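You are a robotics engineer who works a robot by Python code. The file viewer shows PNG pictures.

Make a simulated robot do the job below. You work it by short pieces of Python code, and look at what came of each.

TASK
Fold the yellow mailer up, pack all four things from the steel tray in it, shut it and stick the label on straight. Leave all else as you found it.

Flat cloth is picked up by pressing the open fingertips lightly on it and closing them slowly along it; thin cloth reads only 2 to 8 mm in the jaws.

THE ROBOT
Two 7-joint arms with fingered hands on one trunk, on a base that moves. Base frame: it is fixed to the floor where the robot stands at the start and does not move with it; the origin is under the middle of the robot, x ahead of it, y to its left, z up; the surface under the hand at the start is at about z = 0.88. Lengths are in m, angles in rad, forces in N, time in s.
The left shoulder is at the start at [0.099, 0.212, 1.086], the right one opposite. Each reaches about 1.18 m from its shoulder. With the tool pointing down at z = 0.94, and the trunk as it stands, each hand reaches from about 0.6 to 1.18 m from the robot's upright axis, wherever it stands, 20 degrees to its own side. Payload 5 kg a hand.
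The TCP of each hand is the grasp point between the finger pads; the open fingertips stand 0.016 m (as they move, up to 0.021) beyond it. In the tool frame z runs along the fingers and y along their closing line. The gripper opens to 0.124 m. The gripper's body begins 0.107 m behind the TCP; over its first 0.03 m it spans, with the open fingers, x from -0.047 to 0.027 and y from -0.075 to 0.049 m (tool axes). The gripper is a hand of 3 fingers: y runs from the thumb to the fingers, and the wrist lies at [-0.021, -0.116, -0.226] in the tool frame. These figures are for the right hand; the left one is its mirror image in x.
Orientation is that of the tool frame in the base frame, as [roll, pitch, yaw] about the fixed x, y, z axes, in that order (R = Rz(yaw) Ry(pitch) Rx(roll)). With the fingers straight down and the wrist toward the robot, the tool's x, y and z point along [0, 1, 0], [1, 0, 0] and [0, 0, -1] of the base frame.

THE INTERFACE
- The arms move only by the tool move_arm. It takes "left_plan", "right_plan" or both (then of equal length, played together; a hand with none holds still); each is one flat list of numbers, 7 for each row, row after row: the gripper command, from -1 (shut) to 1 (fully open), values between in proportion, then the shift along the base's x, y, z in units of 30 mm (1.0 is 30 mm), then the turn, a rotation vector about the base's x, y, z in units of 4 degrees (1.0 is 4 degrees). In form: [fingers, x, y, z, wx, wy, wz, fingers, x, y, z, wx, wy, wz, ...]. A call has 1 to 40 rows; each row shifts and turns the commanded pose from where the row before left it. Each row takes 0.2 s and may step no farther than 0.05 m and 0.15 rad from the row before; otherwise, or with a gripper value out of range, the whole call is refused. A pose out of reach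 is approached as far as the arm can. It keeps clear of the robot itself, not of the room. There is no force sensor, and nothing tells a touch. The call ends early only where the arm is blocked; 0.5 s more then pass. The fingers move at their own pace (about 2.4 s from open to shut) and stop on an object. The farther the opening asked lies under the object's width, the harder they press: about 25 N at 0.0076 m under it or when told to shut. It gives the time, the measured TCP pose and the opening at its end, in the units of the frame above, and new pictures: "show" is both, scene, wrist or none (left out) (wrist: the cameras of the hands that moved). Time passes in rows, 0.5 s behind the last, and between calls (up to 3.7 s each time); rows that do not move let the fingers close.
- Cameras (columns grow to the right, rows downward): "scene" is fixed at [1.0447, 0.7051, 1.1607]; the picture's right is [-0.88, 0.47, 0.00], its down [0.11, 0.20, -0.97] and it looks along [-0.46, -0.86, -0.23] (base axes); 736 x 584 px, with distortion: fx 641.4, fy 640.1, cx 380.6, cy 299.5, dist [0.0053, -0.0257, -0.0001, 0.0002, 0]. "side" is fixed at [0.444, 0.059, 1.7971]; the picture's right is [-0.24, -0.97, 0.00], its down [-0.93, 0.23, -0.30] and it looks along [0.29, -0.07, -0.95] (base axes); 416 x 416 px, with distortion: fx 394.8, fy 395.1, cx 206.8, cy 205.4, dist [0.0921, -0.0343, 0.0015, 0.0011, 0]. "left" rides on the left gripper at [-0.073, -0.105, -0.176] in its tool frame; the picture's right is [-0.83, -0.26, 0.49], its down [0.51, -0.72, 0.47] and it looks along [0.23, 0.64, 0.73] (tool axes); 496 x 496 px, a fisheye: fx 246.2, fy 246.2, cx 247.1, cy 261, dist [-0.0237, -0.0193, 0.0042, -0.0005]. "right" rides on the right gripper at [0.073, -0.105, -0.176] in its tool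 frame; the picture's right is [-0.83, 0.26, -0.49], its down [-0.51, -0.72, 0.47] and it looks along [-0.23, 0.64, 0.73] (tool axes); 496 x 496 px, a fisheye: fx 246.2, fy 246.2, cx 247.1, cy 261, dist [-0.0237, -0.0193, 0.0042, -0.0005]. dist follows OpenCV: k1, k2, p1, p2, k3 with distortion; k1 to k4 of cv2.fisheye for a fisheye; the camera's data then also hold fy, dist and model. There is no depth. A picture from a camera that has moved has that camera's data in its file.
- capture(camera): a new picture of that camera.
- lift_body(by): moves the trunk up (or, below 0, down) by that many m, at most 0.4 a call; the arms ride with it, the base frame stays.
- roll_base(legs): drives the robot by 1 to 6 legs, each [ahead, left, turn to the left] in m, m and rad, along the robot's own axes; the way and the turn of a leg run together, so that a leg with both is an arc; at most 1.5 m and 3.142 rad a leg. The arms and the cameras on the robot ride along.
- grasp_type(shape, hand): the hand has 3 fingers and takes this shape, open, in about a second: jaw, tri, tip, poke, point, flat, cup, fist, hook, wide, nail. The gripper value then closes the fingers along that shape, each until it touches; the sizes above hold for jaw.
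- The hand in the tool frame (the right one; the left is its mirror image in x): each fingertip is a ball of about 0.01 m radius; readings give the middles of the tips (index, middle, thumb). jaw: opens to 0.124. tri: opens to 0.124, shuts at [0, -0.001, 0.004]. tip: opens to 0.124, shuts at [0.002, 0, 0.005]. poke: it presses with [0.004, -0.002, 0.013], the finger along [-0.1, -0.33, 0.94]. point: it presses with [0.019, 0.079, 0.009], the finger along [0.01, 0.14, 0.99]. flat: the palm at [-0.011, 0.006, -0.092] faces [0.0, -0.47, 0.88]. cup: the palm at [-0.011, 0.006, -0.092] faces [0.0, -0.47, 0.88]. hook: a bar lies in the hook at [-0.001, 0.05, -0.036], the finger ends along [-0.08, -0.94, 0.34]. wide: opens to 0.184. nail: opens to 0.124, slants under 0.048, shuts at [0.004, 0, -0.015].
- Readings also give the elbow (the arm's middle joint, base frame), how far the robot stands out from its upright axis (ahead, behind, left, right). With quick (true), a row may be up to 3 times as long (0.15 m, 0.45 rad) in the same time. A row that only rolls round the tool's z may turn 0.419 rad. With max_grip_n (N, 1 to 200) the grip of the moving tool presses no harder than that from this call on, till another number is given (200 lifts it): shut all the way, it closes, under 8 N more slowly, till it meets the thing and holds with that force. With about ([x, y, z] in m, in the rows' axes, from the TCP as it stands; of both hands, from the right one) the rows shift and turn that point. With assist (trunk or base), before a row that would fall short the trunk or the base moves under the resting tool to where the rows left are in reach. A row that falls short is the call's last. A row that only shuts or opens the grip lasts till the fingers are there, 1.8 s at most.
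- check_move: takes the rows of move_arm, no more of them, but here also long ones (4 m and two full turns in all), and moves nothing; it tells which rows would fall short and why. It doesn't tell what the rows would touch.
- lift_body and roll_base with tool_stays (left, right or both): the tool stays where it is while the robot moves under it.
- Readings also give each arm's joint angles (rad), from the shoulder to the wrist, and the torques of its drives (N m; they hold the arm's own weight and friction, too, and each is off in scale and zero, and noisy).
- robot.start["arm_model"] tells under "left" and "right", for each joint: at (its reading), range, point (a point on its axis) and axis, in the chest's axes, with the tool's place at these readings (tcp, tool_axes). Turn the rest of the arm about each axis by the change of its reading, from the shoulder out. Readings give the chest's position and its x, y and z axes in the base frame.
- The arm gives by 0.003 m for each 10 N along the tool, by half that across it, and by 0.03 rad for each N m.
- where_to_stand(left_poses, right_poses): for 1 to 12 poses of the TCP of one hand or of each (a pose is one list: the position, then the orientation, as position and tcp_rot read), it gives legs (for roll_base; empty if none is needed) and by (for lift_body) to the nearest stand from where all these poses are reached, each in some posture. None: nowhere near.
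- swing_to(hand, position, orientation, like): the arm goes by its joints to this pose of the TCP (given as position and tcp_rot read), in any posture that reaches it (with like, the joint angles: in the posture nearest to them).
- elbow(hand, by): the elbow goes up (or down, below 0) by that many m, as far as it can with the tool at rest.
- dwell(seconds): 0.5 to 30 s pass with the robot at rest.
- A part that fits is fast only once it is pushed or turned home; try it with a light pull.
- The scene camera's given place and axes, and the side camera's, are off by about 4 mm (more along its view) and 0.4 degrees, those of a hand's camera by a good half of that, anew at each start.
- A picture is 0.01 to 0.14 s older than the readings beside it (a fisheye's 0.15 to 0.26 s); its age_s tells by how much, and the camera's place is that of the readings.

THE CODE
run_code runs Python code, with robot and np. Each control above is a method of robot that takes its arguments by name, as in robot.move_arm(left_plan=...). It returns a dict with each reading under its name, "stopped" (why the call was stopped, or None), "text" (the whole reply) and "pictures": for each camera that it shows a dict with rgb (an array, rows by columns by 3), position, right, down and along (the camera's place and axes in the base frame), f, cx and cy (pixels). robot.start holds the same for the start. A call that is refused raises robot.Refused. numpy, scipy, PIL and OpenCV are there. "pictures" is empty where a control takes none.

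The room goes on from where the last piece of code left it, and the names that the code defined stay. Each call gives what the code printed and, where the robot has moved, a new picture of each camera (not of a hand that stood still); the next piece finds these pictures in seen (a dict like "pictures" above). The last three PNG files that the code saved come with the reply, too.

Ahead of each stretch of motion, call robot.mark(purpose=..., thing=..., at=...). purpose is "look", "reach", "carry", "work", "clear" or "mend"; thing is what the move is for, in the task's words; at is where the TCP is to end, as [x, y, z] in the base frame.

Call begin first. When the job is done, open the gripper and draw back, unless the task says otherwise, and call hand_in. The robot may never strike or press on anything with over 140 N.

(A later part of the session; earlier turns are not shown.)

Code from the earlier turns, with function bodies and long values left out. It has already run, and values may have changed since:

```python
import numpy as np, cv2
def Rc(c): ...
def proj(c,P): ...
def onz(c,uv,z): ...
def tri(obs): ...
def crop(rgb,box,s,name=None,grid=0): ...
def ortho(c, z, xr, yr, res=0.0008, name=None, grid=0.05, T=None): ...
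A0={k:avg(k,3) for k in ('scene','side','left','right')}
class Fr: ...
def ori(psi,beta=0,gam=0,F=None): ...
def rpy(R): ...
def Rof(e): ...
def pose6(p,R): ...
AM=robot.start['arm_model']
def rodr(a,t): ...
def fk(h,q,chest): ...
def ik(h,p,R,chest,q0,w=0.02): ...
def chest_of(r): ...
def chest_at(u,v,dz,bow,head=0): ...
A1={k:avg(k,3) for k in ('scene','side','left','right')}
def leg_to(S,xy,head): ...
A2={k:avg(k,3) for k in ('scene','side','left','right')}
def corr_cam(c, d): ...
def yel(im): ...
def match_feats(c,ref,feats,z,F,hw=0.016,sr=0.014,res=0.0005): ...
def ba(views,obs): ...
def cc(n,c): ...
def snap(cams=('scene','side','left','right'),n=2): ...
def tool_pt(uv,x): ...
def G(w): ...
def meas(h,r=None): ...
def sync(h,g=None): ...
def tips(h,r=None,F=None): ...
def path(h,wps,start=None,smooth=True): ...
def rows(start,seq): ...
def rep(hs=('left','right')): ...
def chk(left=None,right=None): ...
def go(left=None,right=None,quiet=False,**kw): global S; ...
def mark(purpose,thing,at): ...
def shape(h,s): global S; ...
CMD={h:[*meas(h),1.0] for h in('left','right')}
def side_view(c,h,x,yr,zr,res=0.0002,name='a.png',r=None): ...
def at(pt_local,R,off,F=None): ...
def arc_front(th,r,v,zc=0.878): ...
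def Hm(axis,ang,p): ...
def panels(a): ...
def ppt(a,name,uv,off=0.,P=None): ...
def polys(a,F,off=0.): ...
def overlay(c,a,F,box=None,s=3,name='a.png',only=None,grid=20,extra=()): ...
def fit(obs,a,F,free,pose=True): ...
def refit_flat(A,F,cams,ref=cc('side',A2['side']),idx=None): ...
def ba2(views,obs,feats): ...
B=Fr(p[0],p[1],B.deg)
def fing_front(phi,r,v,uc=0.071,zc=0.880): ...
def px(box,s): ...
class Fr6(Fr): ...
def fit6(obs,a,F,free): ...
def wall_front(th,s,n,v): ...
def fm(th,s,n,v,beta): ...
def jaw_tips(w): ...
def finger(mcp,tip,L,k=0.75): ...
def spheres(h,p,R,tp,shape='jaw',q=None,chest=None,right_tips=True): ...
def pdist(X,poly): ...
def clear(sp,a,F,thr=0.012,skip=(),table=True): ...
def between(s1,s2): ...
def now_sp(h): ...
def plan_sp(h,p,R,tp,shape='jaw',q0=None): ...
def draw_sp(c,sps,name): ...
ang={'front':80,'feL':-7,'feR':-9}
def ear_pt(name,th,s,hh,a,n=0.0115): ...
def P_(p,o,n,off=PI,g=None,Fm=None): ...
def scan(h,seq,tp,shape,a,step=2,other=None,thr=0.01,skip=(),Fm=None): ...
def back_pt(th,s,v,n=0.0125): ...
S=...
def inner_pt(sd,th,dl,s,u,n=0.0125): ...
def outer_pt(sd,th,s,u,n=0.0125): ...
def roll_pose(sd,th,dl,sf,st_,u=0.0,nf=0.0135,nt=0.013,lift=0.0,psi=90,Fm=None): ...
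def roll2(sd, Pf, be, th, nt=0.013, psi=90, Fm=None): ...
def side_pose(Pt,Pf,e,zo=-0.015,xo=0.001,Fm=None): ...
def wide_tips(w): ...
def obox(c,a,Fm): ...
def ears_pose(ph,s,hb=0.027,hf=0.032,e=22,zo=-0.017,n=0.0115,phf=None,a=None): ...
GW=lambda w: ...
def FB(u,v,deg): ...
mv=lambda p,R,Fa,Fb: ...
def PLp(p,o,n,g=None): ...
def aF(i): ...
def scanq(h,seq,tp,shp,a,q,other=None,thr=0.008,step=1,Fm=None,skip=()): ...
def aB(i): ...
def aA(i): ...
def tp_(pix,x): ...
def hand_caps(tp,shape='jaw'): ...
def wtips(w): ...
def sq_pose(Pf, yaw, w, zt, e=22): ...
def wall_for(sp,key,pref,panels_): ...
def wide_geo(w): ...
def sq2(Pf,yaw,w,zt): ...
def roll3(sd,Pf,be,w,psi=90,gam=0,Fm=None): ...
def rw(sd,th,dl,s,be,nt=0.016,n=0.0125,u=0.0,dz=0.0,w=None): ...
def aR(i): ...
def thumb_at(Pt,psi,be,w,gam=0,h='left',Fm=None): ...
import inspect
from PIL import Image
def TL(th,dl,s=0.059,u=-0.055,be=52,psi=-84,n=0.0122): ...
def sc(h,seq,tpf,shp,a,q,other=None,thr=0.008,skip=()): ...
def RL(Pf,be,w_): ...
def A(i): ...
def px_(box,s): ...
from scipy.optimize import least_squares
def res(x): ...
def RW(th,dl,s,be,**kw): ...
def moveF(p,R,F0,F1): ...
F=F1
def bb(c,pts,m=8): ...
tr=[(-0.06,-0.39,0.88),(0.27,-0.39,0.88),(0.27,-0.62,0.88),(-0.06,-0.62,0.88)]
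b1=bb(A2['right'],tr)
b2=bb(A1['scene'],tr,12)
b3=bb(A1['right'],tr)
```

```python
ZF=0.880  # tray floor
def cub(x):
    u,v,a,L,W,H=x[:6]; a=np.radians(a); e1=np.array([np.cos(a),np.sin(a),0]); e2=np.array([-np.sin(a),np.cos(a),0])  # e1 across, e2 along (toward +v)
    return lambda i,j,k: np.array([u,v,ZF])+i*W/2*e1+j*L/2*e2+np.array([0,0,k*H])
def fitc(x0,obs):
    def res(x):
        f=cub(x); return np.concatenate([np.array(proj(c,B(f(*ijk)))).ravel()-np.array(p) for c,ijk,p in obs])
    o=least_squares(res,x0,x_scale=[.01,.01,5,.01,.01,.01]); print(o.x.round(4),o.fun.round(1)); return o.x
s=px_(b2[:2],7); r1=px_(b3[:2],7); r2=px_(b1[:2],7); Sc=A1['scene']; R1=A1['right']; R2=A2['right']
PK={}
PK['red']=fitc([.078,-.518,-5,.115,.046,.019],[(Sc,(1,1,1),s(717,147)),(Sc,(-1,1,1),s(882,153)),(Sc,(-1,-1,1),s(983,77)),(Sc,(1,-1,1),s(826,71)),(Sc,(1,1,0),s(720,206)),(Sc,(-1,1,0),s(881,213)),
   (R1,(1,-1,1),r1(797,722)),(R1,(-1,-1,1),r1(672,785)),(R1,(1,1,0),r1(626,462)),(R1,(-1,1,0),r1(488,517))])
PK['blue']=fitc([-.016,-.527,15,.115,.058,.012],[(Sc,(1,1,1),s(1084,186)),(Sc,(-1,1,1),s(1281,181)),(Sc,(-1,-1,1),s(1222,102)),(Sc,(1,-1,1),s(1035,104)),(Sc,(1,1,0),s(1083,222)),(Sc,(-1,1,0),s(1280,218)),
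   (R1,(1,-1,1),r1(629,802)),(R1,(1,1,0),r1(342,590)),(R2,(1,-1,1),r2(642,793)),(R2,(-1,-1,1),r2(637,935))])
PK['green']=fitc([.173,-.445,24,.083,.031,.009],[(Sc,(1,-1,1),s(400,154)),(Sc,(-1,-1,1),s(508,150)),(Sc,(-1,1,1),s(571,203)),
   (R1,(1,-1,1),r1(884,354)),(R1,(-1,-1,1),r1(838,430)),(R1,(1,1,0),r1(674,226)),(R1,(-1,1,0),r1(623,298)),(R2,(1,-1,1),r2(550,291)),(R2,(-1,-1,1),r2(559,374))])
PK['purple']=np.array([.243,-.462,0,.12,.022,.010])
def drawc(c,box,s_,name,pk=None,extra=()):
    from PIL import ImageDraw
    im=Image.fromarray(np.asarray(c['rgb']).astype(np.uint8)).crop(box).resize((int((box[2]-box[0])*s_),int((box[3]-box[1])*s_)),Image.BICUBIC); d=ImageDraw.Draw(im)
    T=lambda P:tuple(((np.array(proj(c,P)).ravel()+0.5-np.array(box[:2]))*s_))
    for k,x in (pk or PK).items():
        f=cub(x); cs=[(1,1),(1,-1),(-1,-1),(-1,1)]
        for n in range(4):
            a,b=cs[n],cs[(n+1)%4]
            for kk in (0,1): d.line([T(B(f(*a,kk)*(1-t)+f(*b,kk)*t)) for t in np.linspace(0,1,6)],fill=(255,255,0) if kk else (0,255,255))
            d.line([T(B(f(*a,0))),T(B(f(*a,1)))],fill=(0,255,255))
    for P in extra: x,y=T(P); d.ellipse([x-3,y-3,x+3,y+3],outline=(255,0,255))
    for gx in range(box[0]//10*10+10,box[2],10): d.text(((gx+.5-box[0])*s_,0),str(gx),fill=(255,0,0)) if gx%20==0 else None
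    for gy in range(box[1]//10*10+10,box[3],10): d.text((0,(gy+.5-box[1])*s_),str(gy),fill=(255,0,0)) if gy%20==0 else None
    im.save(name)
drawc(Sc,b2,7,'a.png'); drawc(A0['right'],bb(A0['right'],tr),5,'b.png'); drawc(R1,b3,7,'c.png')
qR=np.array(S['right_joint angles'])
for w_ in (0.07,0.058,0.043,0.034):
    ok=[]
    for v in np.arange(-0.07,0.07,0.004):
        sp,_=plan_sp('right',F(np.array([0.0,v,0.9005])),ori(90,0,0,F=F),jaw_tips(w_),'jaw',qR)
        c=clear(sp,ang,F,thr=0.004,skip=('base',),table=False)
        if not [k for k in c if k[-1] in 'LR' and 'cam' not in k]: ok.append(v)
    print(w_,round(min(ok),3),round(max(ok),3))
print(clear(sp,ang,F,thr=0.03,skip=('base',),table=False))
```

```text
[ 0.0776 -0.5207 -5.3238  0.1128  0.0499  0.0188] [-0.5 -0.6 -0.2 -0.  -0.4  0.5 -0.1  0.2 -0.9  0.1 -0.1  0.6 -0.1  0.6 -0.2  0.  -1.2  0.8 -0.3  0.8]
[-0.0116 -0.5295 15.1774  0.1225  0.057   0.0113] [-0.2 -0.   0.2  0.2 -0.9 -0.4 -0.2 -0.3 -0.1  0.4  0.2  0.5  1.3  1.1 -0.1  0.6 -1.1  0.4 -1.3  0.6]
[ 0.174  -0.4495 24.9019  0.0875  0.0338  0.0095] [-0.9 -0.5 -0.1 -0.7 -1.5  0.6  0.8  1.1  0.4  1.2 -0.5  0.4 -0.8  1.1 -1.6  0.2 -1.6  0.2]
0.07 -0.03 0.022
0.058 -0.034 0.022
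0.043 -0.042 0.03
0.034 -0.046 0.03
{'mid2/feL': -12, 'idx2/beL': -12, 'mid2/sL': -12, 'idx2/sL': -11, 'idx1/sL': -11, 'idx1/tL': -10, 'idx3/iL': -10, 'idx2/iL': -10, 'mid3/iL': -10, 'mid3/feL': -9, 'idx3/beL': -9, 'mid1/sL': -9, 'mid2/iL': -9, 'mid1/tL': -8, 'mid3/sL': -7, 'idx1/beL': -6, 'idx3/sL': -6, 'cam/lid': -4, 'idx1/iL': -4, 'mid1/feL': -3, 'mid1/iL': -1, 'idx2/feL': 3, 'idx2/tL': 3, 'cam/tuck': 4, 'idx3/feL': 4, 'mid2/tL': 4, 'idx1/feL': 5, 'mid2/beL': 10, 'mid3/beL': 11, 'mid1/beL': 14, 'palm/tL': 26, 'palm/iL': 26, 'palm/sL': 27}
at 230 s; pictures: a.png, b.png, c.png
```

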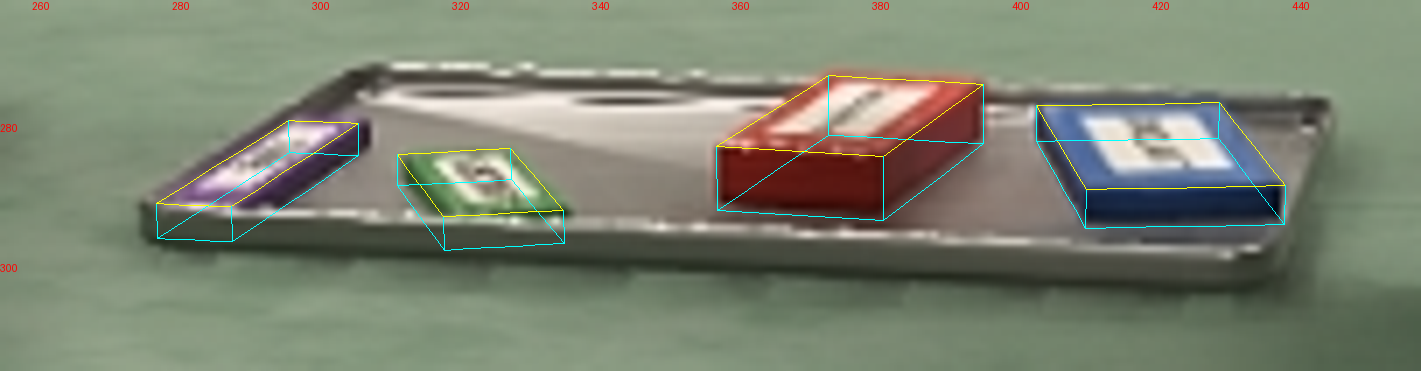

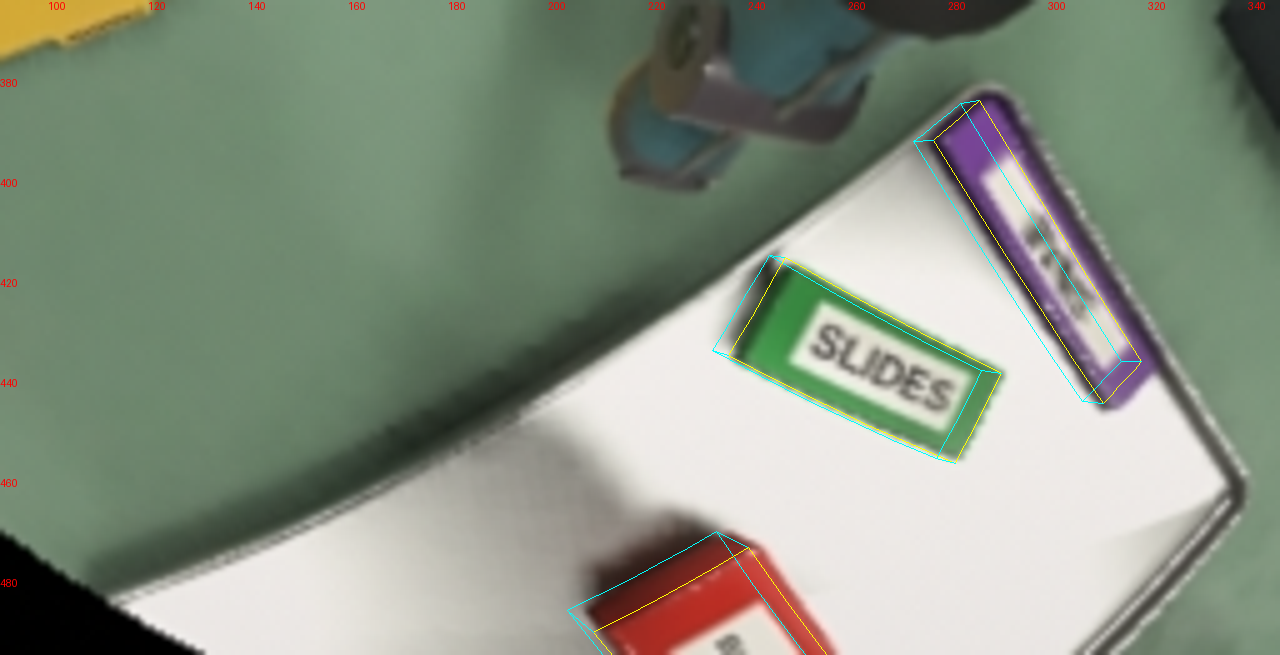

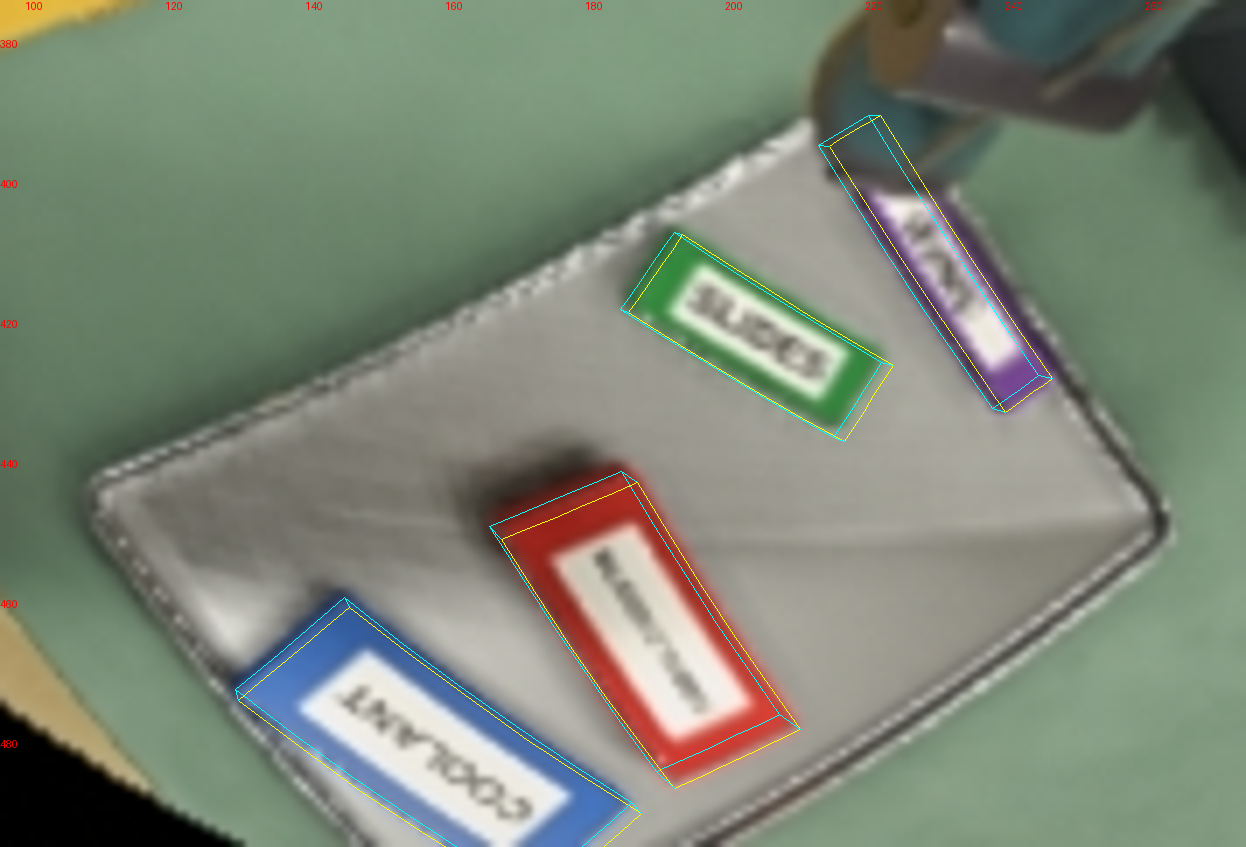

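```python
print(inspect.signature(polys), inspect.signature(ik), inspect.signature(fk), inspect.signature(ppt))
for k in ['PAN','PANELS','panels','GEO']:
    if k in globals(): print(k, globals()[k])
import glob
print(glob.glob('/workdir/runs/start0/*'))
```

```text
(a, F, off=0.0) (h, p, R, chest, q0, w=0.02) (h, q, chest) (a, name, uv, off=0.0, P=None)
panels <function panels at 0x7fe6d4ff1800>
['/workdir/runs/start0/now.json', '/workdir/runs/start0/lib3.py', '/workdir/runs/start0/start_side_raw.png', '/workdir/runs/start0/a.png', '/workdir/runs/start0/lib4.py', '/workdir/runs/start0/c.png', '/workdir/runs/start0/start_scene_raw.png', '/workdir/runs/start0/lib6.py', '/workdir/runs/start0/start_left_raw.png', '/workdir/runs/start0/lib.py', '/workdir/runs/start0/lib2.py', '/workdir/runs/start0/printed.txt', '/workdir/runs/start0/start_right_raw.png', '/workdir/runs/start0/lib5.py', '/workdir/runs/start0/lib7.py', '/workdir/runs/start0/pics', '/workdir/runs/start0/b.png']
at 230 s; pictures: none, as the robot has not moved
```

```python
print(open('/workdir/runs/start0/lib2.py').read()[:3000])
qL=np.array(S['left_joint angles']); qR=np.array(S['right_joint angles']); ch=chest_of(S)
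def tryp(h,seq,q):
    for p,R in seq:
        q,e,a,m,pts=ik(h,p,R,ch,q); print(h,F.inv(p).round(3),'e',round(e,4),round(a,1),'margin',round(m,2),q.round(2),'elbow',F.inv(pts[3]).round(2))
    return q
def flap_pt(sd,a,l,d,n=0.0):
    sg=1 if sd=='L' else -1; return ppt(a,'d'+sd,(-0.1495-l,sg*(0.103+d)),-n)
print('left'); q=tryp('left',[(F(np.array([0,0.2,1.05])),ori(-80,0,0,F=F)),(F(np.array([-0.05,0.2,1.1])),ori(-40,0,0,F=F)),(F(np.array([-0.09,0.14,1.13])),ori(0,0,0,F=F))]+[(F(flap_pt('L',{**ang,'dL':d},0.105,0.036)),ori(-d,0,0,F=F)) for d in (0,30,60,95)],qL)
print('right'); q=tryp('right',[(F(np.array([0,-0.2,1.0])),ori(80,0,0,F=F)),(B(np.array([0.05,-0.4,1.0])),ori(40,0,0,F=B)),(B(np.array([0.076,-0.53,0.9])),ori(-5,0,0,F=B)),(B(np.array([0.24,-0.46,0.9])),ori(0,0,0,F=B)),(F(np.array([0,-0.2,1.0])),ori(80,0,0,F=F)),(F(np.array([-0.05,-0.2,1.1])),ori(40,0,0,F=F)),(F(np.array([-0.09,-0.14,1.13])),ori(0,0,0,F=F))]+[(F(flap_pt('R',{**ang,'dR':d},0.105,0.036)),ori(d,0,0,F=F)) for d in (0,30,60,95)],qR)
```

```text
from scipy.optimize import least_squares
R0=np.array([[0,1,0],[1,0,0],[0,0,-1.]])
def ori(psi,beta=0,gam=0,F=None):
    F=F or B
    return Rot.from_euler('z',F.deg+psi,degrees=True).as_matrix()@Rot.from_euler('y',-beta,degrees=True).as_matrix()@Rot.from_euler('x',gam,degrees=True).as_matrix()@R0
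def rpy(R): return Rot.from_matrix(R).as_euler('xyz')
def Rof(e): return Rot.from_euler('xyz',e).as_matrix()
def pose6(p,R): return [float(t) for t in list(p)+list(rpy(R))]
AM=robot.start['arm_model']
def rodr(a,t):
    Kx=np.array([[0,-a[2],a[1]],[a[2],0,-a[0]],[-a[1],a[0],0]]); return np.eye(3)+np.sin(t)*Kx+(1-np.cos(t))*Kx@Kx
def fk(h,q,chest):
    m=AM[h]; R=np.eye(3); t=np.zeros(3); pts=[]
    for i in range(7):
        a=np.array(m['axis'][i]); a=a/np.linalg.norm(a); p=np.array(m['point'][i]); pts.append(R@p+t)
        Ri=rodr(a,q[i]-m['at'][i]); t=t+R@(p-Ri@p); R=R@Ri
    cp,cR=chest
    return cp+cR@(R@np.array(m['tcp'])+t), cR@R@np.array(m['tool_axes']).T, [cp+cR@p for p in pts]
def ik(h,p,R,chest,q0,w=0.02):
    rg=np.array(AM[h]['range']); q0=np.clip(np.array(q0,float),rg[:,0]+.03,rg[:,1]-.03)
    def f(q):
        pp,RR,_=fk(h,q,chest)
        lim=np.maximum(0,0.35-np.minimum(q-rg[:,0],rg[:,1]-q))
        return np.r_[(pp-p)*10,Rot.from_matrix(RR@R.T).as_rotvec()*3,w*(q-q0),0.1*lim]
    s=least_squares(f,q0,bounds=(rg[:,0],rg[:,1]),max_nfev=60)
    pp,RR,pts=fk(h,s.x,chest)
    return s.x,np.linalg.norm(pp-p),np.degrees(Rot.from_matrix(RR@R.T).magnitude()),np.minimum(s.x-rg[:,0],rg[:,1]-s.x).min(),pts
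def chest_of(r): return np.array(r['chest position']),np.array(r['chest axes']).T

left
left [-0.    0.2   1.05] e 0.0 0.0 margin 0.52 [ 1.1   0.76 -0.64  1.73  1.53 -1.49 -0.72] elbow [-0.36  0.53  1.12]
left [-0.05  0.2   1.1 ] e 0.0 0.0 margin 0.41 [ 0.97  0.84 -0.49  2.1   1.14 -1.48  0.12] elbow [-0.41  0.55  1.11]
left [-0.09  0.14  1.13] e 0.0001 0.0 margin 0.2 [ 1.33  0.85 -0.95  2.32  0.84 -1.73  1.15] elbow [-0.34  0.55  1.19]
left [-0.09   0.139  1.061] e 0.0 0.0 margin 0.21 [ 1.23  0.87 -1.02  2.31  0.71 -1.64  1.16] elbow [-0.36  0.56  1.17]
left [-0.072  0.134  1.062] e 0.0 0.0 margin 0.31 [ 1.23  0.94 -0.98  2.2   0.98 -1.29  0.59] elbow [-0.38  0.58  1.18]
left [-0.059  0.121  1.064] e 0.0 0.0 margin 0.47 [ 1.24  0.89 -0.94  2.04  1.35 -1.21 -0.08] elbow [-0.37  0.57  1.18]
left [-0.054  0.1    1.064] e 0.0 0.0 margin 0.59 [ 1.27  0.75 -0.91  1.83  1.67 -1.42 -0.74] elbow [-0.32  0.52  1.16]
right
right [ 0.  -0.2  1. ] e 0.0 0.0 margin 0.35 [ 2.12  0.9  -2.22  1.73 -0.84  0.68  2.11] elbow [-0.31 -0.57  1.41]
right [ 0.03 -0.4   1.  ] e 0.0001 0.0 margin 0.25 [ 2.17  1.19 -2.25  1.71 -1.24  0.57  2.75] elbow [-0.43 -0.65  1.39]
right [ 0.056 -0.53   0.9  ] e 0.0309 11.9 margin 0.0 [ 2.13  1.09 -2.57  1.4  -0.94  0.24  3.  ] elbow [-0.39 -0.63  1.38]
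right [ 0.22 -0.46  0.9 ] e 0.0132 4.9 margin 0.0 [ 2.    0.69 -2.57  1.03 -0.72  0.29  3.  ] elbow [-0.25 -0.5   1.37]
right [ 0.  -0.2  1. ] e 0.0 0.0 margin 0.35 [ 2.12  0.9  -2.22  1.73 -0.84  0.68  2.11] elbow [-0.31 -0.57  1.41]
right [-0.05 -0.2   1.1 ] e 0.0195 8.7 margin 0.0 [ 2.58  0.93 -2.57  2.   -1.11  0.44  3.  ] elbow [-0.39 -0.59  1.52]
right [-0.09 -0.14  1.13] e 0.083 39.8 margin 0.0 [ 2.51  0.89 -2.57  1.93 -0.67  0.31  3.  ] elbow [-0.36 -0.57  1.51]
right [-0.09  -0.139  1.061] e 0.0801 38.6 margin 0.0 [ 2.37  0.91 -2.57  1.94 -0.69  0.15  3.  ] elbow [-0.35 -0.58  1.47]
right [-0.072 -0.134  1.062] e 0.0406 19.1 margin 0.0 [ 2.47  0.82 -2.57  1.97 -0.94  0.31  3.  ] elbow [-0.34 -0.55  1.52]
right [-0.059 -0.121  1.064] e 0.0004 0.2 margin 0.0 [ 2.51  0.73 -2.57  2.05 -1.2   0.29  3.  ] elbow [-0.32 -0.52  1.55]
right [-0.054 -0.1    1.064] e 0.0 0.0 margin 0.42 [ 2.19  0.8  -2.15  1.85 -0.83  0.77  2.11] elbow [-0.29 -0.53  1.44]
at 230 s; pictures: none, as the robot has not moved
```

```python
print(np.array(AM['right']['range']).round(2).tolist())
pT=B(np.array([0.076,-0.535,1.0])); RT=ori(-5,0,0,F=B)
sols=[]
for q0 in ([1.1,0.76,-0.64,1.73,1.0,-1.49,0.8],[1.5,0.8,-1.4,1.5,1.0,-0.8,0.8],[1.9,0.9,-2.0,1.4,1.2,-0.4,0.8],[2.0,0.9,-2.3,1.4,1.5,-0.3,0.5],[0.6,0.5,-0.3,1.5,0.3,-1.3,1.3],[1.9,0.7,-2.3,1.4,0.0,-0.3,2.0]):
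    q,e,a,m,pts=ik('right',pT,RT,ch,q0); print(round(e,4),round(m,2),q.round(2),F.inv(pts[3]).round(2)); sols.append(q)
pA=F(np.array([0.03,-0.30,1.05])); RA=ori(75,0,5,F=F)
qA,e,a,m,pts=ik('right',pA,RA,ch,qR); print(qA.round(2),e,m)
for q in sols:
    P=np.array([B.inv(fk('right',qA+(q-qA)*t,ch)[0]) for t in np.linspace(0,1,9)]); Z=[np.degrees(np.arccos(-fk('right',qA+(q-qA)*t,ch)[1][2,2])).round() for t in np.linspace(0,1,9)]
    print(q.round(2)); print(P.round(2).tolist(),Z)
```

```text
[[-1.15, 2.97], [-0.4, 2.57], [-2.57, 2.57], [0.03, 2.51], [-2.86, 2.86], [-2.01, 2.01], [-3.0, 3.0]]
0.0 0.84 [ 0.87  1.19 -0.57  1.67  0.99 -1.08  0.46] [-0.49 -0.65  1.19]
0.0 0.84 [ 1.5   1.32 -1.4   1.67  1.11 -0.86  0.61] [-0.48 -0.67  1.3 ]
0.0 0.53 [ 2.02  1.3  -2.04  1.67  1.18 -0.73  0.7 ] [-0.47 -0.67  1.35]
0.0 0.35 [ 2.16  1.28 -2.22  1.67  1.2  -0.68  0.72] [-0.46 -0.66  1.37]
0.0 0.74 [ 0.69  0.97 -0.19  1.67  0.85 -1.27  0.3 ] [-0.48 -0.61  1.1 ]
0.0 0.34 [ 2.17  1.28 -2.22  1.67  1.19 -0.68  0.73] [-0.46 -0.66  1.37]
[ 2.16  0.98 -2.19  1.55 -0.72  0.92  2.04] 7.408789016655481e-06 0.37709111351260516
[ 0.87  1.19 -0.57  1.67  0.99 -1.08  0.46]
[[0.05, -0.3, 1.05], [0.1, -0.23, 1.08], [0.16, -0.21, 1.12], [0.21, -0.23, 1.15], [0.24, -0.3, 1.15], [0.24, -0.38, 1.12], [0.21, -0.45, 1.08], [0.16, -0.5, 1.03], [0.08, -0.53, 1.0]] [np.float64(5.0), np.float64(20.0), np.float64(35.0), np.float64(45.0), np.float64(47.0), np.float64(41.0), np.float64(30.0), np.float64(16.0), np.float64(0.0)]
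[ 1.5   1.32 -1.4   1.67  1.11 -0.86  0.61]
[[0.05, -0.3, 1.05], [0.09, -0.26, 1.08], [0.14, -0.25, 1.11], [0.18, -0.28, 1.13], [0.21, -0.34, 1.13], [0.22, -0.4, 1.11], [0.19, -0.47, 1.07], [0.15, -0.51, 1.03], [0.08, -0.53, 1.0]] [np.float64(5.0), np.float64(17.0), np.float64(30.0), np.float64(38.0), np.float64(40.0), np.float64(36.0), np.float64(27.0), np.float64(15.0), np.float64(0.0)]
[ 2.02  1.3  -2.04  1.67  1.18 -0.73  0.7 ]
[[0.05, -0.3, 1.05], [0.09, -0.27, 1.08], [0.13, -0.27, 1.11], [0.17, -0.3, 1.13], [0.2, -0.35, 1.13], [0.2, -0.41, 1.11], [0.18, -0.47, 1.08], [0.14, -0.51, 1.04], [0.08, -0.54, 1.0]] [np.float64(5.0), np.float64(15.0), np.float64(26.0), np.float64(33.0), np.float64(36.0), np.float64(33.0), np.float64(25.0), np.float64(14.0), np.float64(0.0)]
[ 2.16  1.28 -2.22  1.67  1.2  -0.68  0.72]
[[0.05, -0.3, 1.05], [0.09, -0.28, 1.08], [0.13, -0.28, 1.1], [0.16, -0.31, 1.12], [0.19, -0.35, 1.13], [0.2, -0.41, 1.11], [0.18, -0.47, 1.08], [0.14, -0.51, 1.04], [0.08, -0.54, 1.0]] [np.float64(5.0), np.float64(14.0), np.float64(25.0), np.float64(32.0), np.float64(34.0), np.float64(32.0), np.float64(25.0), np.float64(14.0), np.float64(0.0)]
[ 0.69  0.97 -0.19  1.67  0.85 -1.27  0.3 ]
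[[0.05, -0.3, 1.05], [0.12, -0.2, 1.09], [0.18, -0.16, 1.15], [0.24, -0.18, 1.19], [0.27, -0.25, 1.2], [0.28, -0.34, 1.17], [0.24, -0.42, 1.11], [0.17, -0.49, 1.05], [0.08, -0.53, 1.0]] [np.float64(5.0), np.float64(21.0), np.float64(40.0), np.float64(51.0), np.float64(53.0), np.float64(46.0), np.float64(33.0), np.float64(17.0), np.float64(0.0)]
[ 2.17  1.28 -2.22  1.67  1.19 -0.68  0.73]
[[0.05, -0.3, 1.05], [0.09, -0.28, 1.08], [0.13, -0.28, 1.1], [0.16, -0.31, 1.12], [0.19, -0.35, 1.13], [0.2, -0.41, 1.11], [0.18, -0.47, 1.08], [0.14, -0.51, 1.04], [0.08, -0.53, 1.0]] [np.float64(5.0), np.float64(14.0), np.float64(25.0), np.float64(32.0), np.float64(34.0), np.float64(32.0), np.float64(25.0), np.float64(14.0), np.float64(0.0)]
at 230 s; pictures: none, as the robot has not moved
```

```python
def sc(h,seq,tpf,a,q,other=None,thr=0.008,skip=(),Fm=None,shp='jaw',verbose=True):
    for i,s in enumerate(seq):
        sp,q=plan_sp(h,s[0],s[1],tpf(s[2]),shp,q); aa=a(i) if callable(a) else a
        c=clear(sp,aa,Fm or F,thr=thr,skip=skip); b=between(sp,other(i) if callable(other) else other) if other is not None else None
        if c or (b and b[2]<25): print(i,c,b if b and b[2]<25 else '')
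    print('end q',q.round(2),'elbow',F.inv(fk(h,q,chest_of(S))[2][3]).round(2)); return q
JT=lambda g:jaw_tips((g+1)*0.062); WT=lambda g:wtips((g+1)*0.092)
Fp=lambda *x:F(np.array(x,float)); Bp=lambda *x:B(np.array(x,float))
st=(pT,RT,G(0.05))
car=path('right',[(Bp(0.06,-0.42,1.02),ori(35,0,0),None,6),(Fp(0.025,-0.22,1.02),ori(80,0,3,F=F),None,6),(Fp(0.012,-0.02,0.995),ori(90,0,3,F=F),None,6),(Fp(0.012,0,0.90),ori(90,0,0,F=F),G(0.06),5)],start=st)
for q0 in (sols[1],sols[2]):
    sc('right',car,JT,ang,q0,thr=0.02,skip=('base',))
# ways out now
outR=path('right',[(Fp(0.009,-0.031,0.93),None,G(0.03),2),(Fp(0.015,-0.05,0.995),None,G(0.04),3),(Fp(0.025,-0.18,1.04),ori(84,0,8,F=F),G(0.055),4),(pA,RA,G(0.062),4)])
outL=path('left',[(Fp(0,0.113,0.985),None,None,3),(Fp(0.0,0.16,1.03),ori(-88,3,0,F=F),None,4),(Fp(-0.02,0.25,1.08),ori(-70,5,0,F=F),None,6)])
sc('right',outR,JT,ang,qR,thr=0.012,skip=('base',)); sc('left',outL,WT,ang,qL,thr=0.012,skip=('base',))
```

```text
20 {'cam/lid': 16, 'cam/tuck': 16, 'cam/dR': 19} 
21 {'cam/dR': 10, 'cam/lid': 11, 'cam/tuck': 13} 
22 {'mid3/table': 7, 'cam/lid': 8, 'cam/dR': 8, 'th3/table': 8, 'idx3/table': 8, 'cam/tuck': 15} 
end q [ 1.44  0.61 -1.45  1.55  1.69 -0.96 -0.77] elbow [-0.25 -0.45  1.19]
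20 {'cam/lid': 16, 'cam/tuck': 16, 'cam/dR': 19} 
21 {'cam/dR': 10, 'cam/lid': 11, 'cam/tuck': 13} 
22 {'mid3/table': 7, 'cam/lid': 8, 'cam/dR': 8, 'th3/table': 8, 'idx3/table': 8, 'cam/tuck': 15} 
end q [ 1.73  0.59 -1.87  1.55  1.99 -0.71 -0.86] elbow [-0.22 -0.45  1.28]
end q [ 2.18  0.97 -2.21  1.55 -0.7   0.91  2.03] elbow [-0.34 -0.59  1.42]
end q [ 1.    0.89 -0.51  1.82  1.58 -1.39 -0.61] elbow [-0.41  0.57  1.13]
at 230 s; pictures: none, as the robot has not moved
```

```python
mark('clear','yellow mailer',outR[-1][0])
r=go(left=outL,right=outR)
Cm=snap(['right'],1)
mark('reach','red pack in the steel tray',pT)
S=robot.swing_to(hand='right',position=[float(x) for x in pT],orientation=[float(x) for x in rpy(RT)],like=[float(x) for x in sols[2]])
print(S['stopped'],S['time_s']); CMD['right']=[pT,RT,CMD['right'][2]]; rep(('right',))
C=snap(['scene','side','left','right'],2); T1=C
drawc(C['right'],bb(C['right'],tr),4,'a.png'); drawc(Cm['right'],(0,150,496,496),2.5,'b.png')
overlay(C['left'],ang,F,None,4,'c.png')
```

```text
t 233.9
left tcp [-0.0011  0.2498  1.0788] err mm [-1.1 -0.2 -1.2] rot [ 0.1  0.1 -0.3] w 0.0446 wide
   tips [[0.0012, 0.2171, 1.0764], [0.0244, 0.2243, 1.0774], [-0.0113, 0.2804, 1.0738]] tool [[-0.0089, 0.0312, 0.0051], [0.0154, 0.0324, 0.0042], [0.0007, -0.0325, 0.0022]]
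   q [1.004, 0.902, -0.517, 1.831, 1.588, -1.388, -0.611] tq [32.56, 20.91, 16.68, 8.31, 0.78, 1.58, 0.18]
right tcp [ 0.0494 -0.3001  1.0498] err mm [-0.6 -0.1 -0.2] rot [-0.2  0.   0.2] w 0.061 jaw
   tips [[0.0511, -0.2589, 1.0456], [0.0743, -0.2655, 1.0437], [0.0385, -0.3411, 1.0467]] tool [[0.0085, 0.0403, 0.0048], [-0.0157, 0.0398, 0.0046], [-0.0002, -0.0424, 0.0032]]
   q [2.152, 0.986, -2.168, 1.559, -0.74, 0.925, 2.047] tq [41.01, -5.44, 20.36, -2.3, 0.89, -0.8, 0.01]
None 237.6
right tcp [ 0.0764 -0.5357  1.0002] err mm [ 0.4 -0.7  0.2] rot [-0.2 -0.   0.2] w 0.0614 jaw
   tips [[0.1179, -0.5296, 0.9953], [0.1156, -0.5547, 0.9959], [0.0341, -0.5323, 0.997]] tool [[0.0095, 0.0409, 0.0049], [-0.0157, 0.0407, 0.0044], [-0.0002, -0.0424, 0.0032]]
   q [1.927, 1.311, -1.932, 1.672, 1.166, -0.747, 0.674] tq [31.65, -1.27, 21.05, 0.39, -0.68, 0.33, -0.06]
at 238 s; pictures: scene, right, left, side, a.png, b.png, c.png
```

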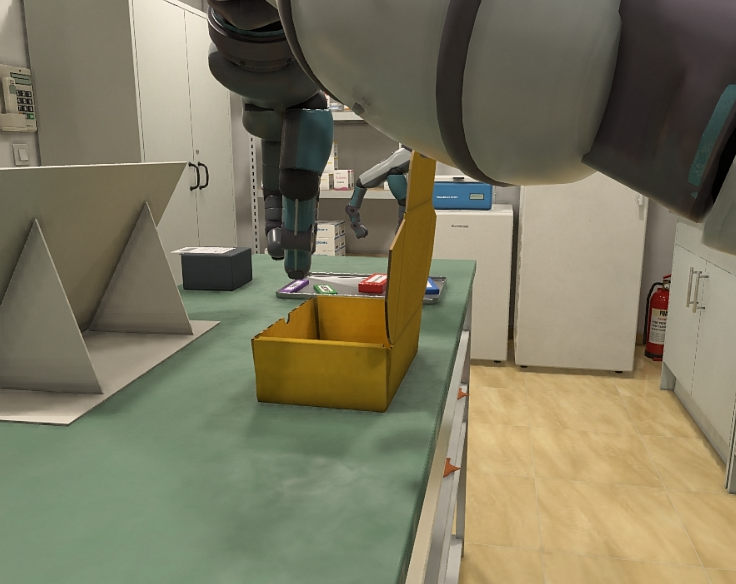

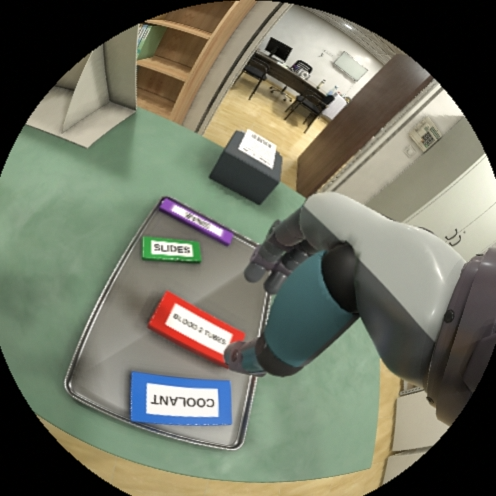

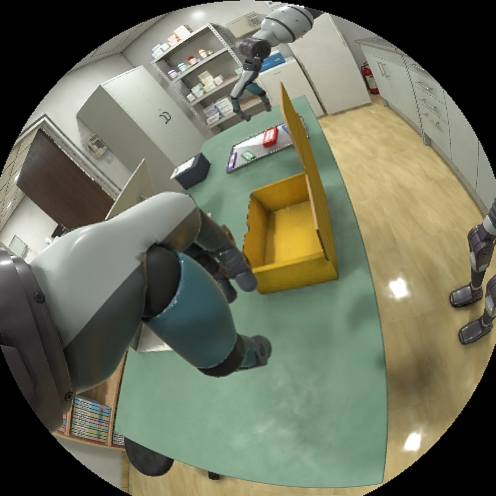

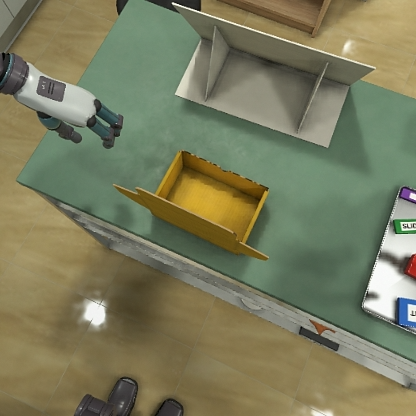

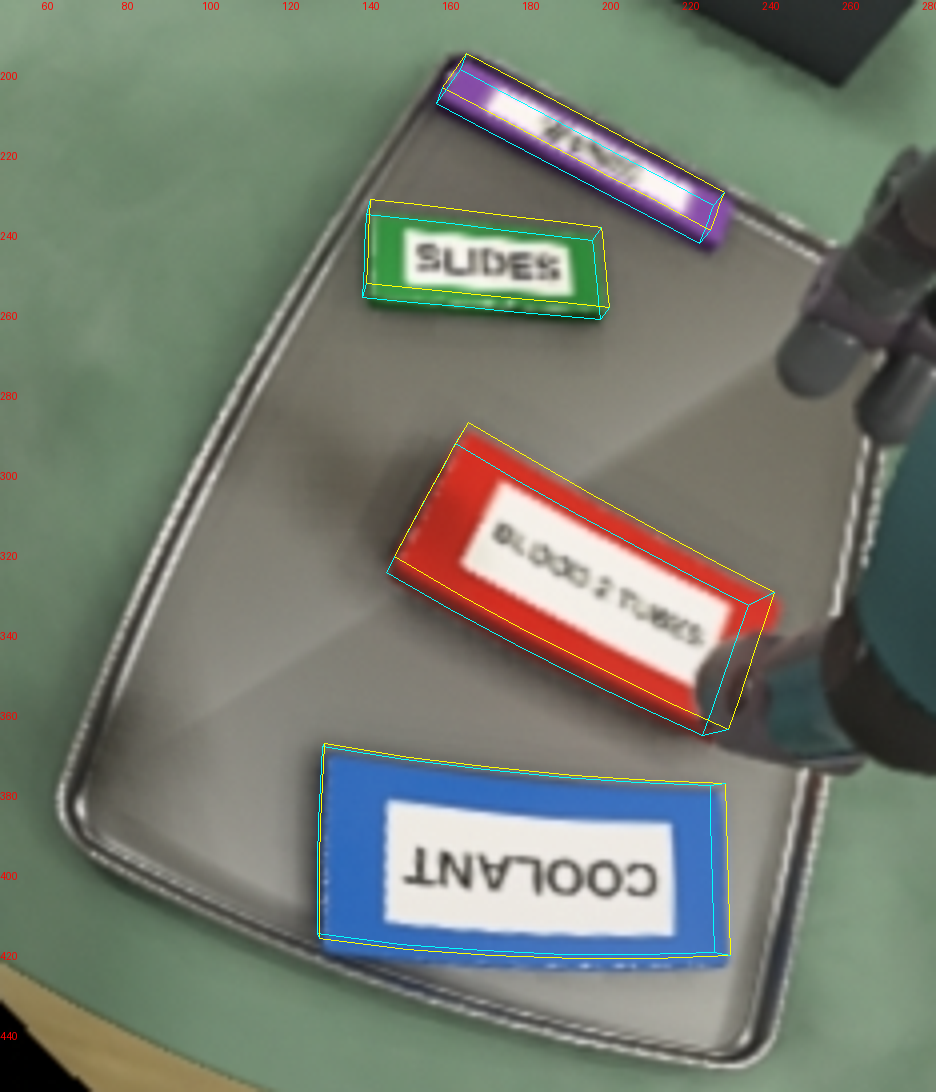

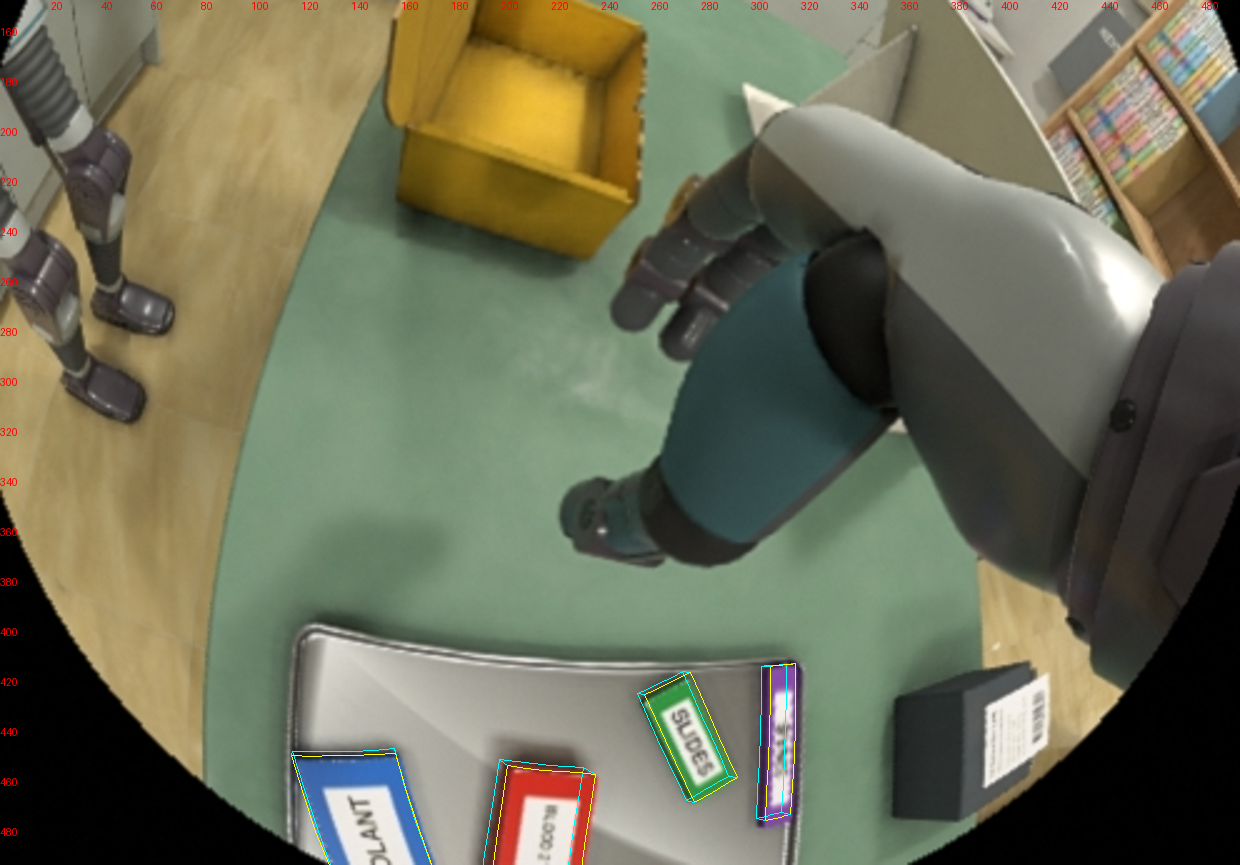

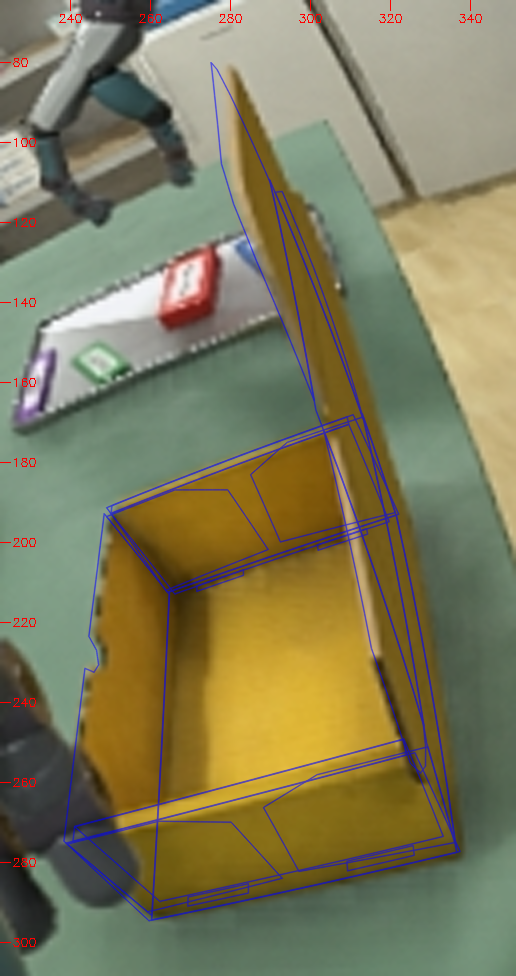

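```python
import cv2
def colmask(im,k):
    im=im.astype(np.float32); r,g,b=im[...,0],im[...,1],im[...,2]
    return {'red':r-(g+b)/2,'blue':b-r,'green':g-(r+b)/2,'purple':(r+b)/2-g}[k]
def hullpts(c,x):
    f=cub(x); P=[]
    for i in (1,-1):
        for kk in (0,1):
            P+=[f(i,t,kk) for t in np.linspace(-1,1,7)]
    uv=proj(c,B(np.array(P))).astype(np.float32); return cv2.convexHull(uv)
def contour(c,k,x,up=6):
    h=hullpts(c,x)[:,0]; lo=np.maximum((h.min(0)-8).astype(int),0); hi=(h.max(0)+9).astype(int)
    im=cv2.resize(np.asarray(c['rgb'])[lo[1]:hi[1],lo[0]:hi[0]].astype(np.float32),None,fx=up,fy=up,interpolation=cv2.INTER_CUBIC); m=colmask(im,k)
    th=0.42*np.percentile(m,97)
    cs,_=cv2.findContours((m>th).astype(np.uint8),cv2.RETR_EXTERNAL,cv2.CHAIN_APPROX_NONE)
    ctr=(h.mean(0)-lo+.5)*up; cs=[q for q in cs if cv2.contourArea(q)>300]
    q=max(cs,key=lambda q:cv2.pointPolygonTest(cv2.convexHull(q),(float(ctr[0]),float(ctr[1])),True))[::8,0]
    q=(q+.5)/up-.5+lo
    keep=[abs(cv2.pointPolygonTest(h.reshape(-1,1,2),(float(a),float(b)),True))<4 and np.hypot(a-247,b-255)<(238 if c['rgb'].shape[0]==496 else 1e9) for a,b in q]
    return q[np.array(keep)]
def fitsil(k,cams,x0,fixH=None):
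    cs=[contour(c,k,x0) for c in cams]
    def res(x):
        o=[]
        for c,q in zip(cams,cs):
            h=hullpts(c,x); o+=[cv2.pointPolygonTest(h,(float(a),float(b)),True) for a,b in q]
        return np.array(o+([ (x[5]-fixH)*2e4] if fixH else []))
    o=least_squares(res,x0,x_scale=[.01,.01,5,.01,.01,.01],diff_step=None,jac=lambda x:np.stack([(res(x+d)-res(x-d))/(2*d.max()) for d in np.diag([2e-4,2e-4,.1,2e-4,2e-4,2e-4])],1),loss='soft_l1',f_scale=0.5)
    print(k,o.x.round(4),'rms',np.sqrt((o.fun**2).mean()).round(2),[len(q) for q in cs]); return o.x
ZF=0.881
for k in PK:
    fitsil(k,[T1['right']],PK[k],fixH={'red':.018,'blue':.011,'green':.007,'purple':.009}[k])
    fitsil(k,[T1['right'],Cm['right'],A1['right']],PK[k])
    fitsil(k,[T1['right'],Cm['right'],A1['scene']],PK[k])
crop(T1['right']['rgb'],(130,180,250,275),10,'a.png',10); crop(T1['right']['rgb'],(110,350,260,455),8,'b.png',10)
Sa=snap(['scene'],4)['scene']; crop(Sa['rgb'],(268,264,400,306),11,'c.png',10)
```

```text
red [ 0.0767 -0.5223 -5.219   0.1149  0.0464  0.018 ] rms 0.65 [154]
red [ 0.0793 -0.5241 -5.7332  0.1173  0.0513  0.008 ] rms 1.17 [154, 74, 85]
red [ 0.0768 -0.522  -5.99    0.1132  0.0458  0.0198] rms 1.19 [154, 74, 69]
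blue [-0.0152 -0.5303 15.4039  0.12    0.0564  0.011 ] rms 0.35 [212]
blue [-0.0146 -0.5331 15.1665  0.1251  0.0591 -0.    ] rms 1.13 [212, 52, 31]
blue [-0.0149 -0.5308 15.2017  0.1201  0.0569  0.01  ] rms 1.16 [212, 52, 61]
green [ 0.172  -0.4506 27.1964  0.085   0.0316  0.007 ] rms 0.29 [115]
green [ 0.177  -0.4507 26.9699  0.0875  0.0339 -0.0052] rms 0.8 [115, 87, 63]
green [ 0.1726 -0.451  27.3395  0.0846  0.0309  0.0082] rms 1.07 [115, 87, 45]
purple [ 0.2416 -0.4649 -0.2522  0.1267  0.0206  0.009 ] rms 0.26 [119]
purple [ 0.246  -0.4658  0.2708  0.1277  0.0251  0.0034] rms 1.27 [119, 111, 88]
purple [ 0.2432 -0.4653  0.0329  0.126   0.0198  0.0098] rms 0.94 [119, 111, 43]
at 238 s; pictures: a.png, b.png, c.png
```

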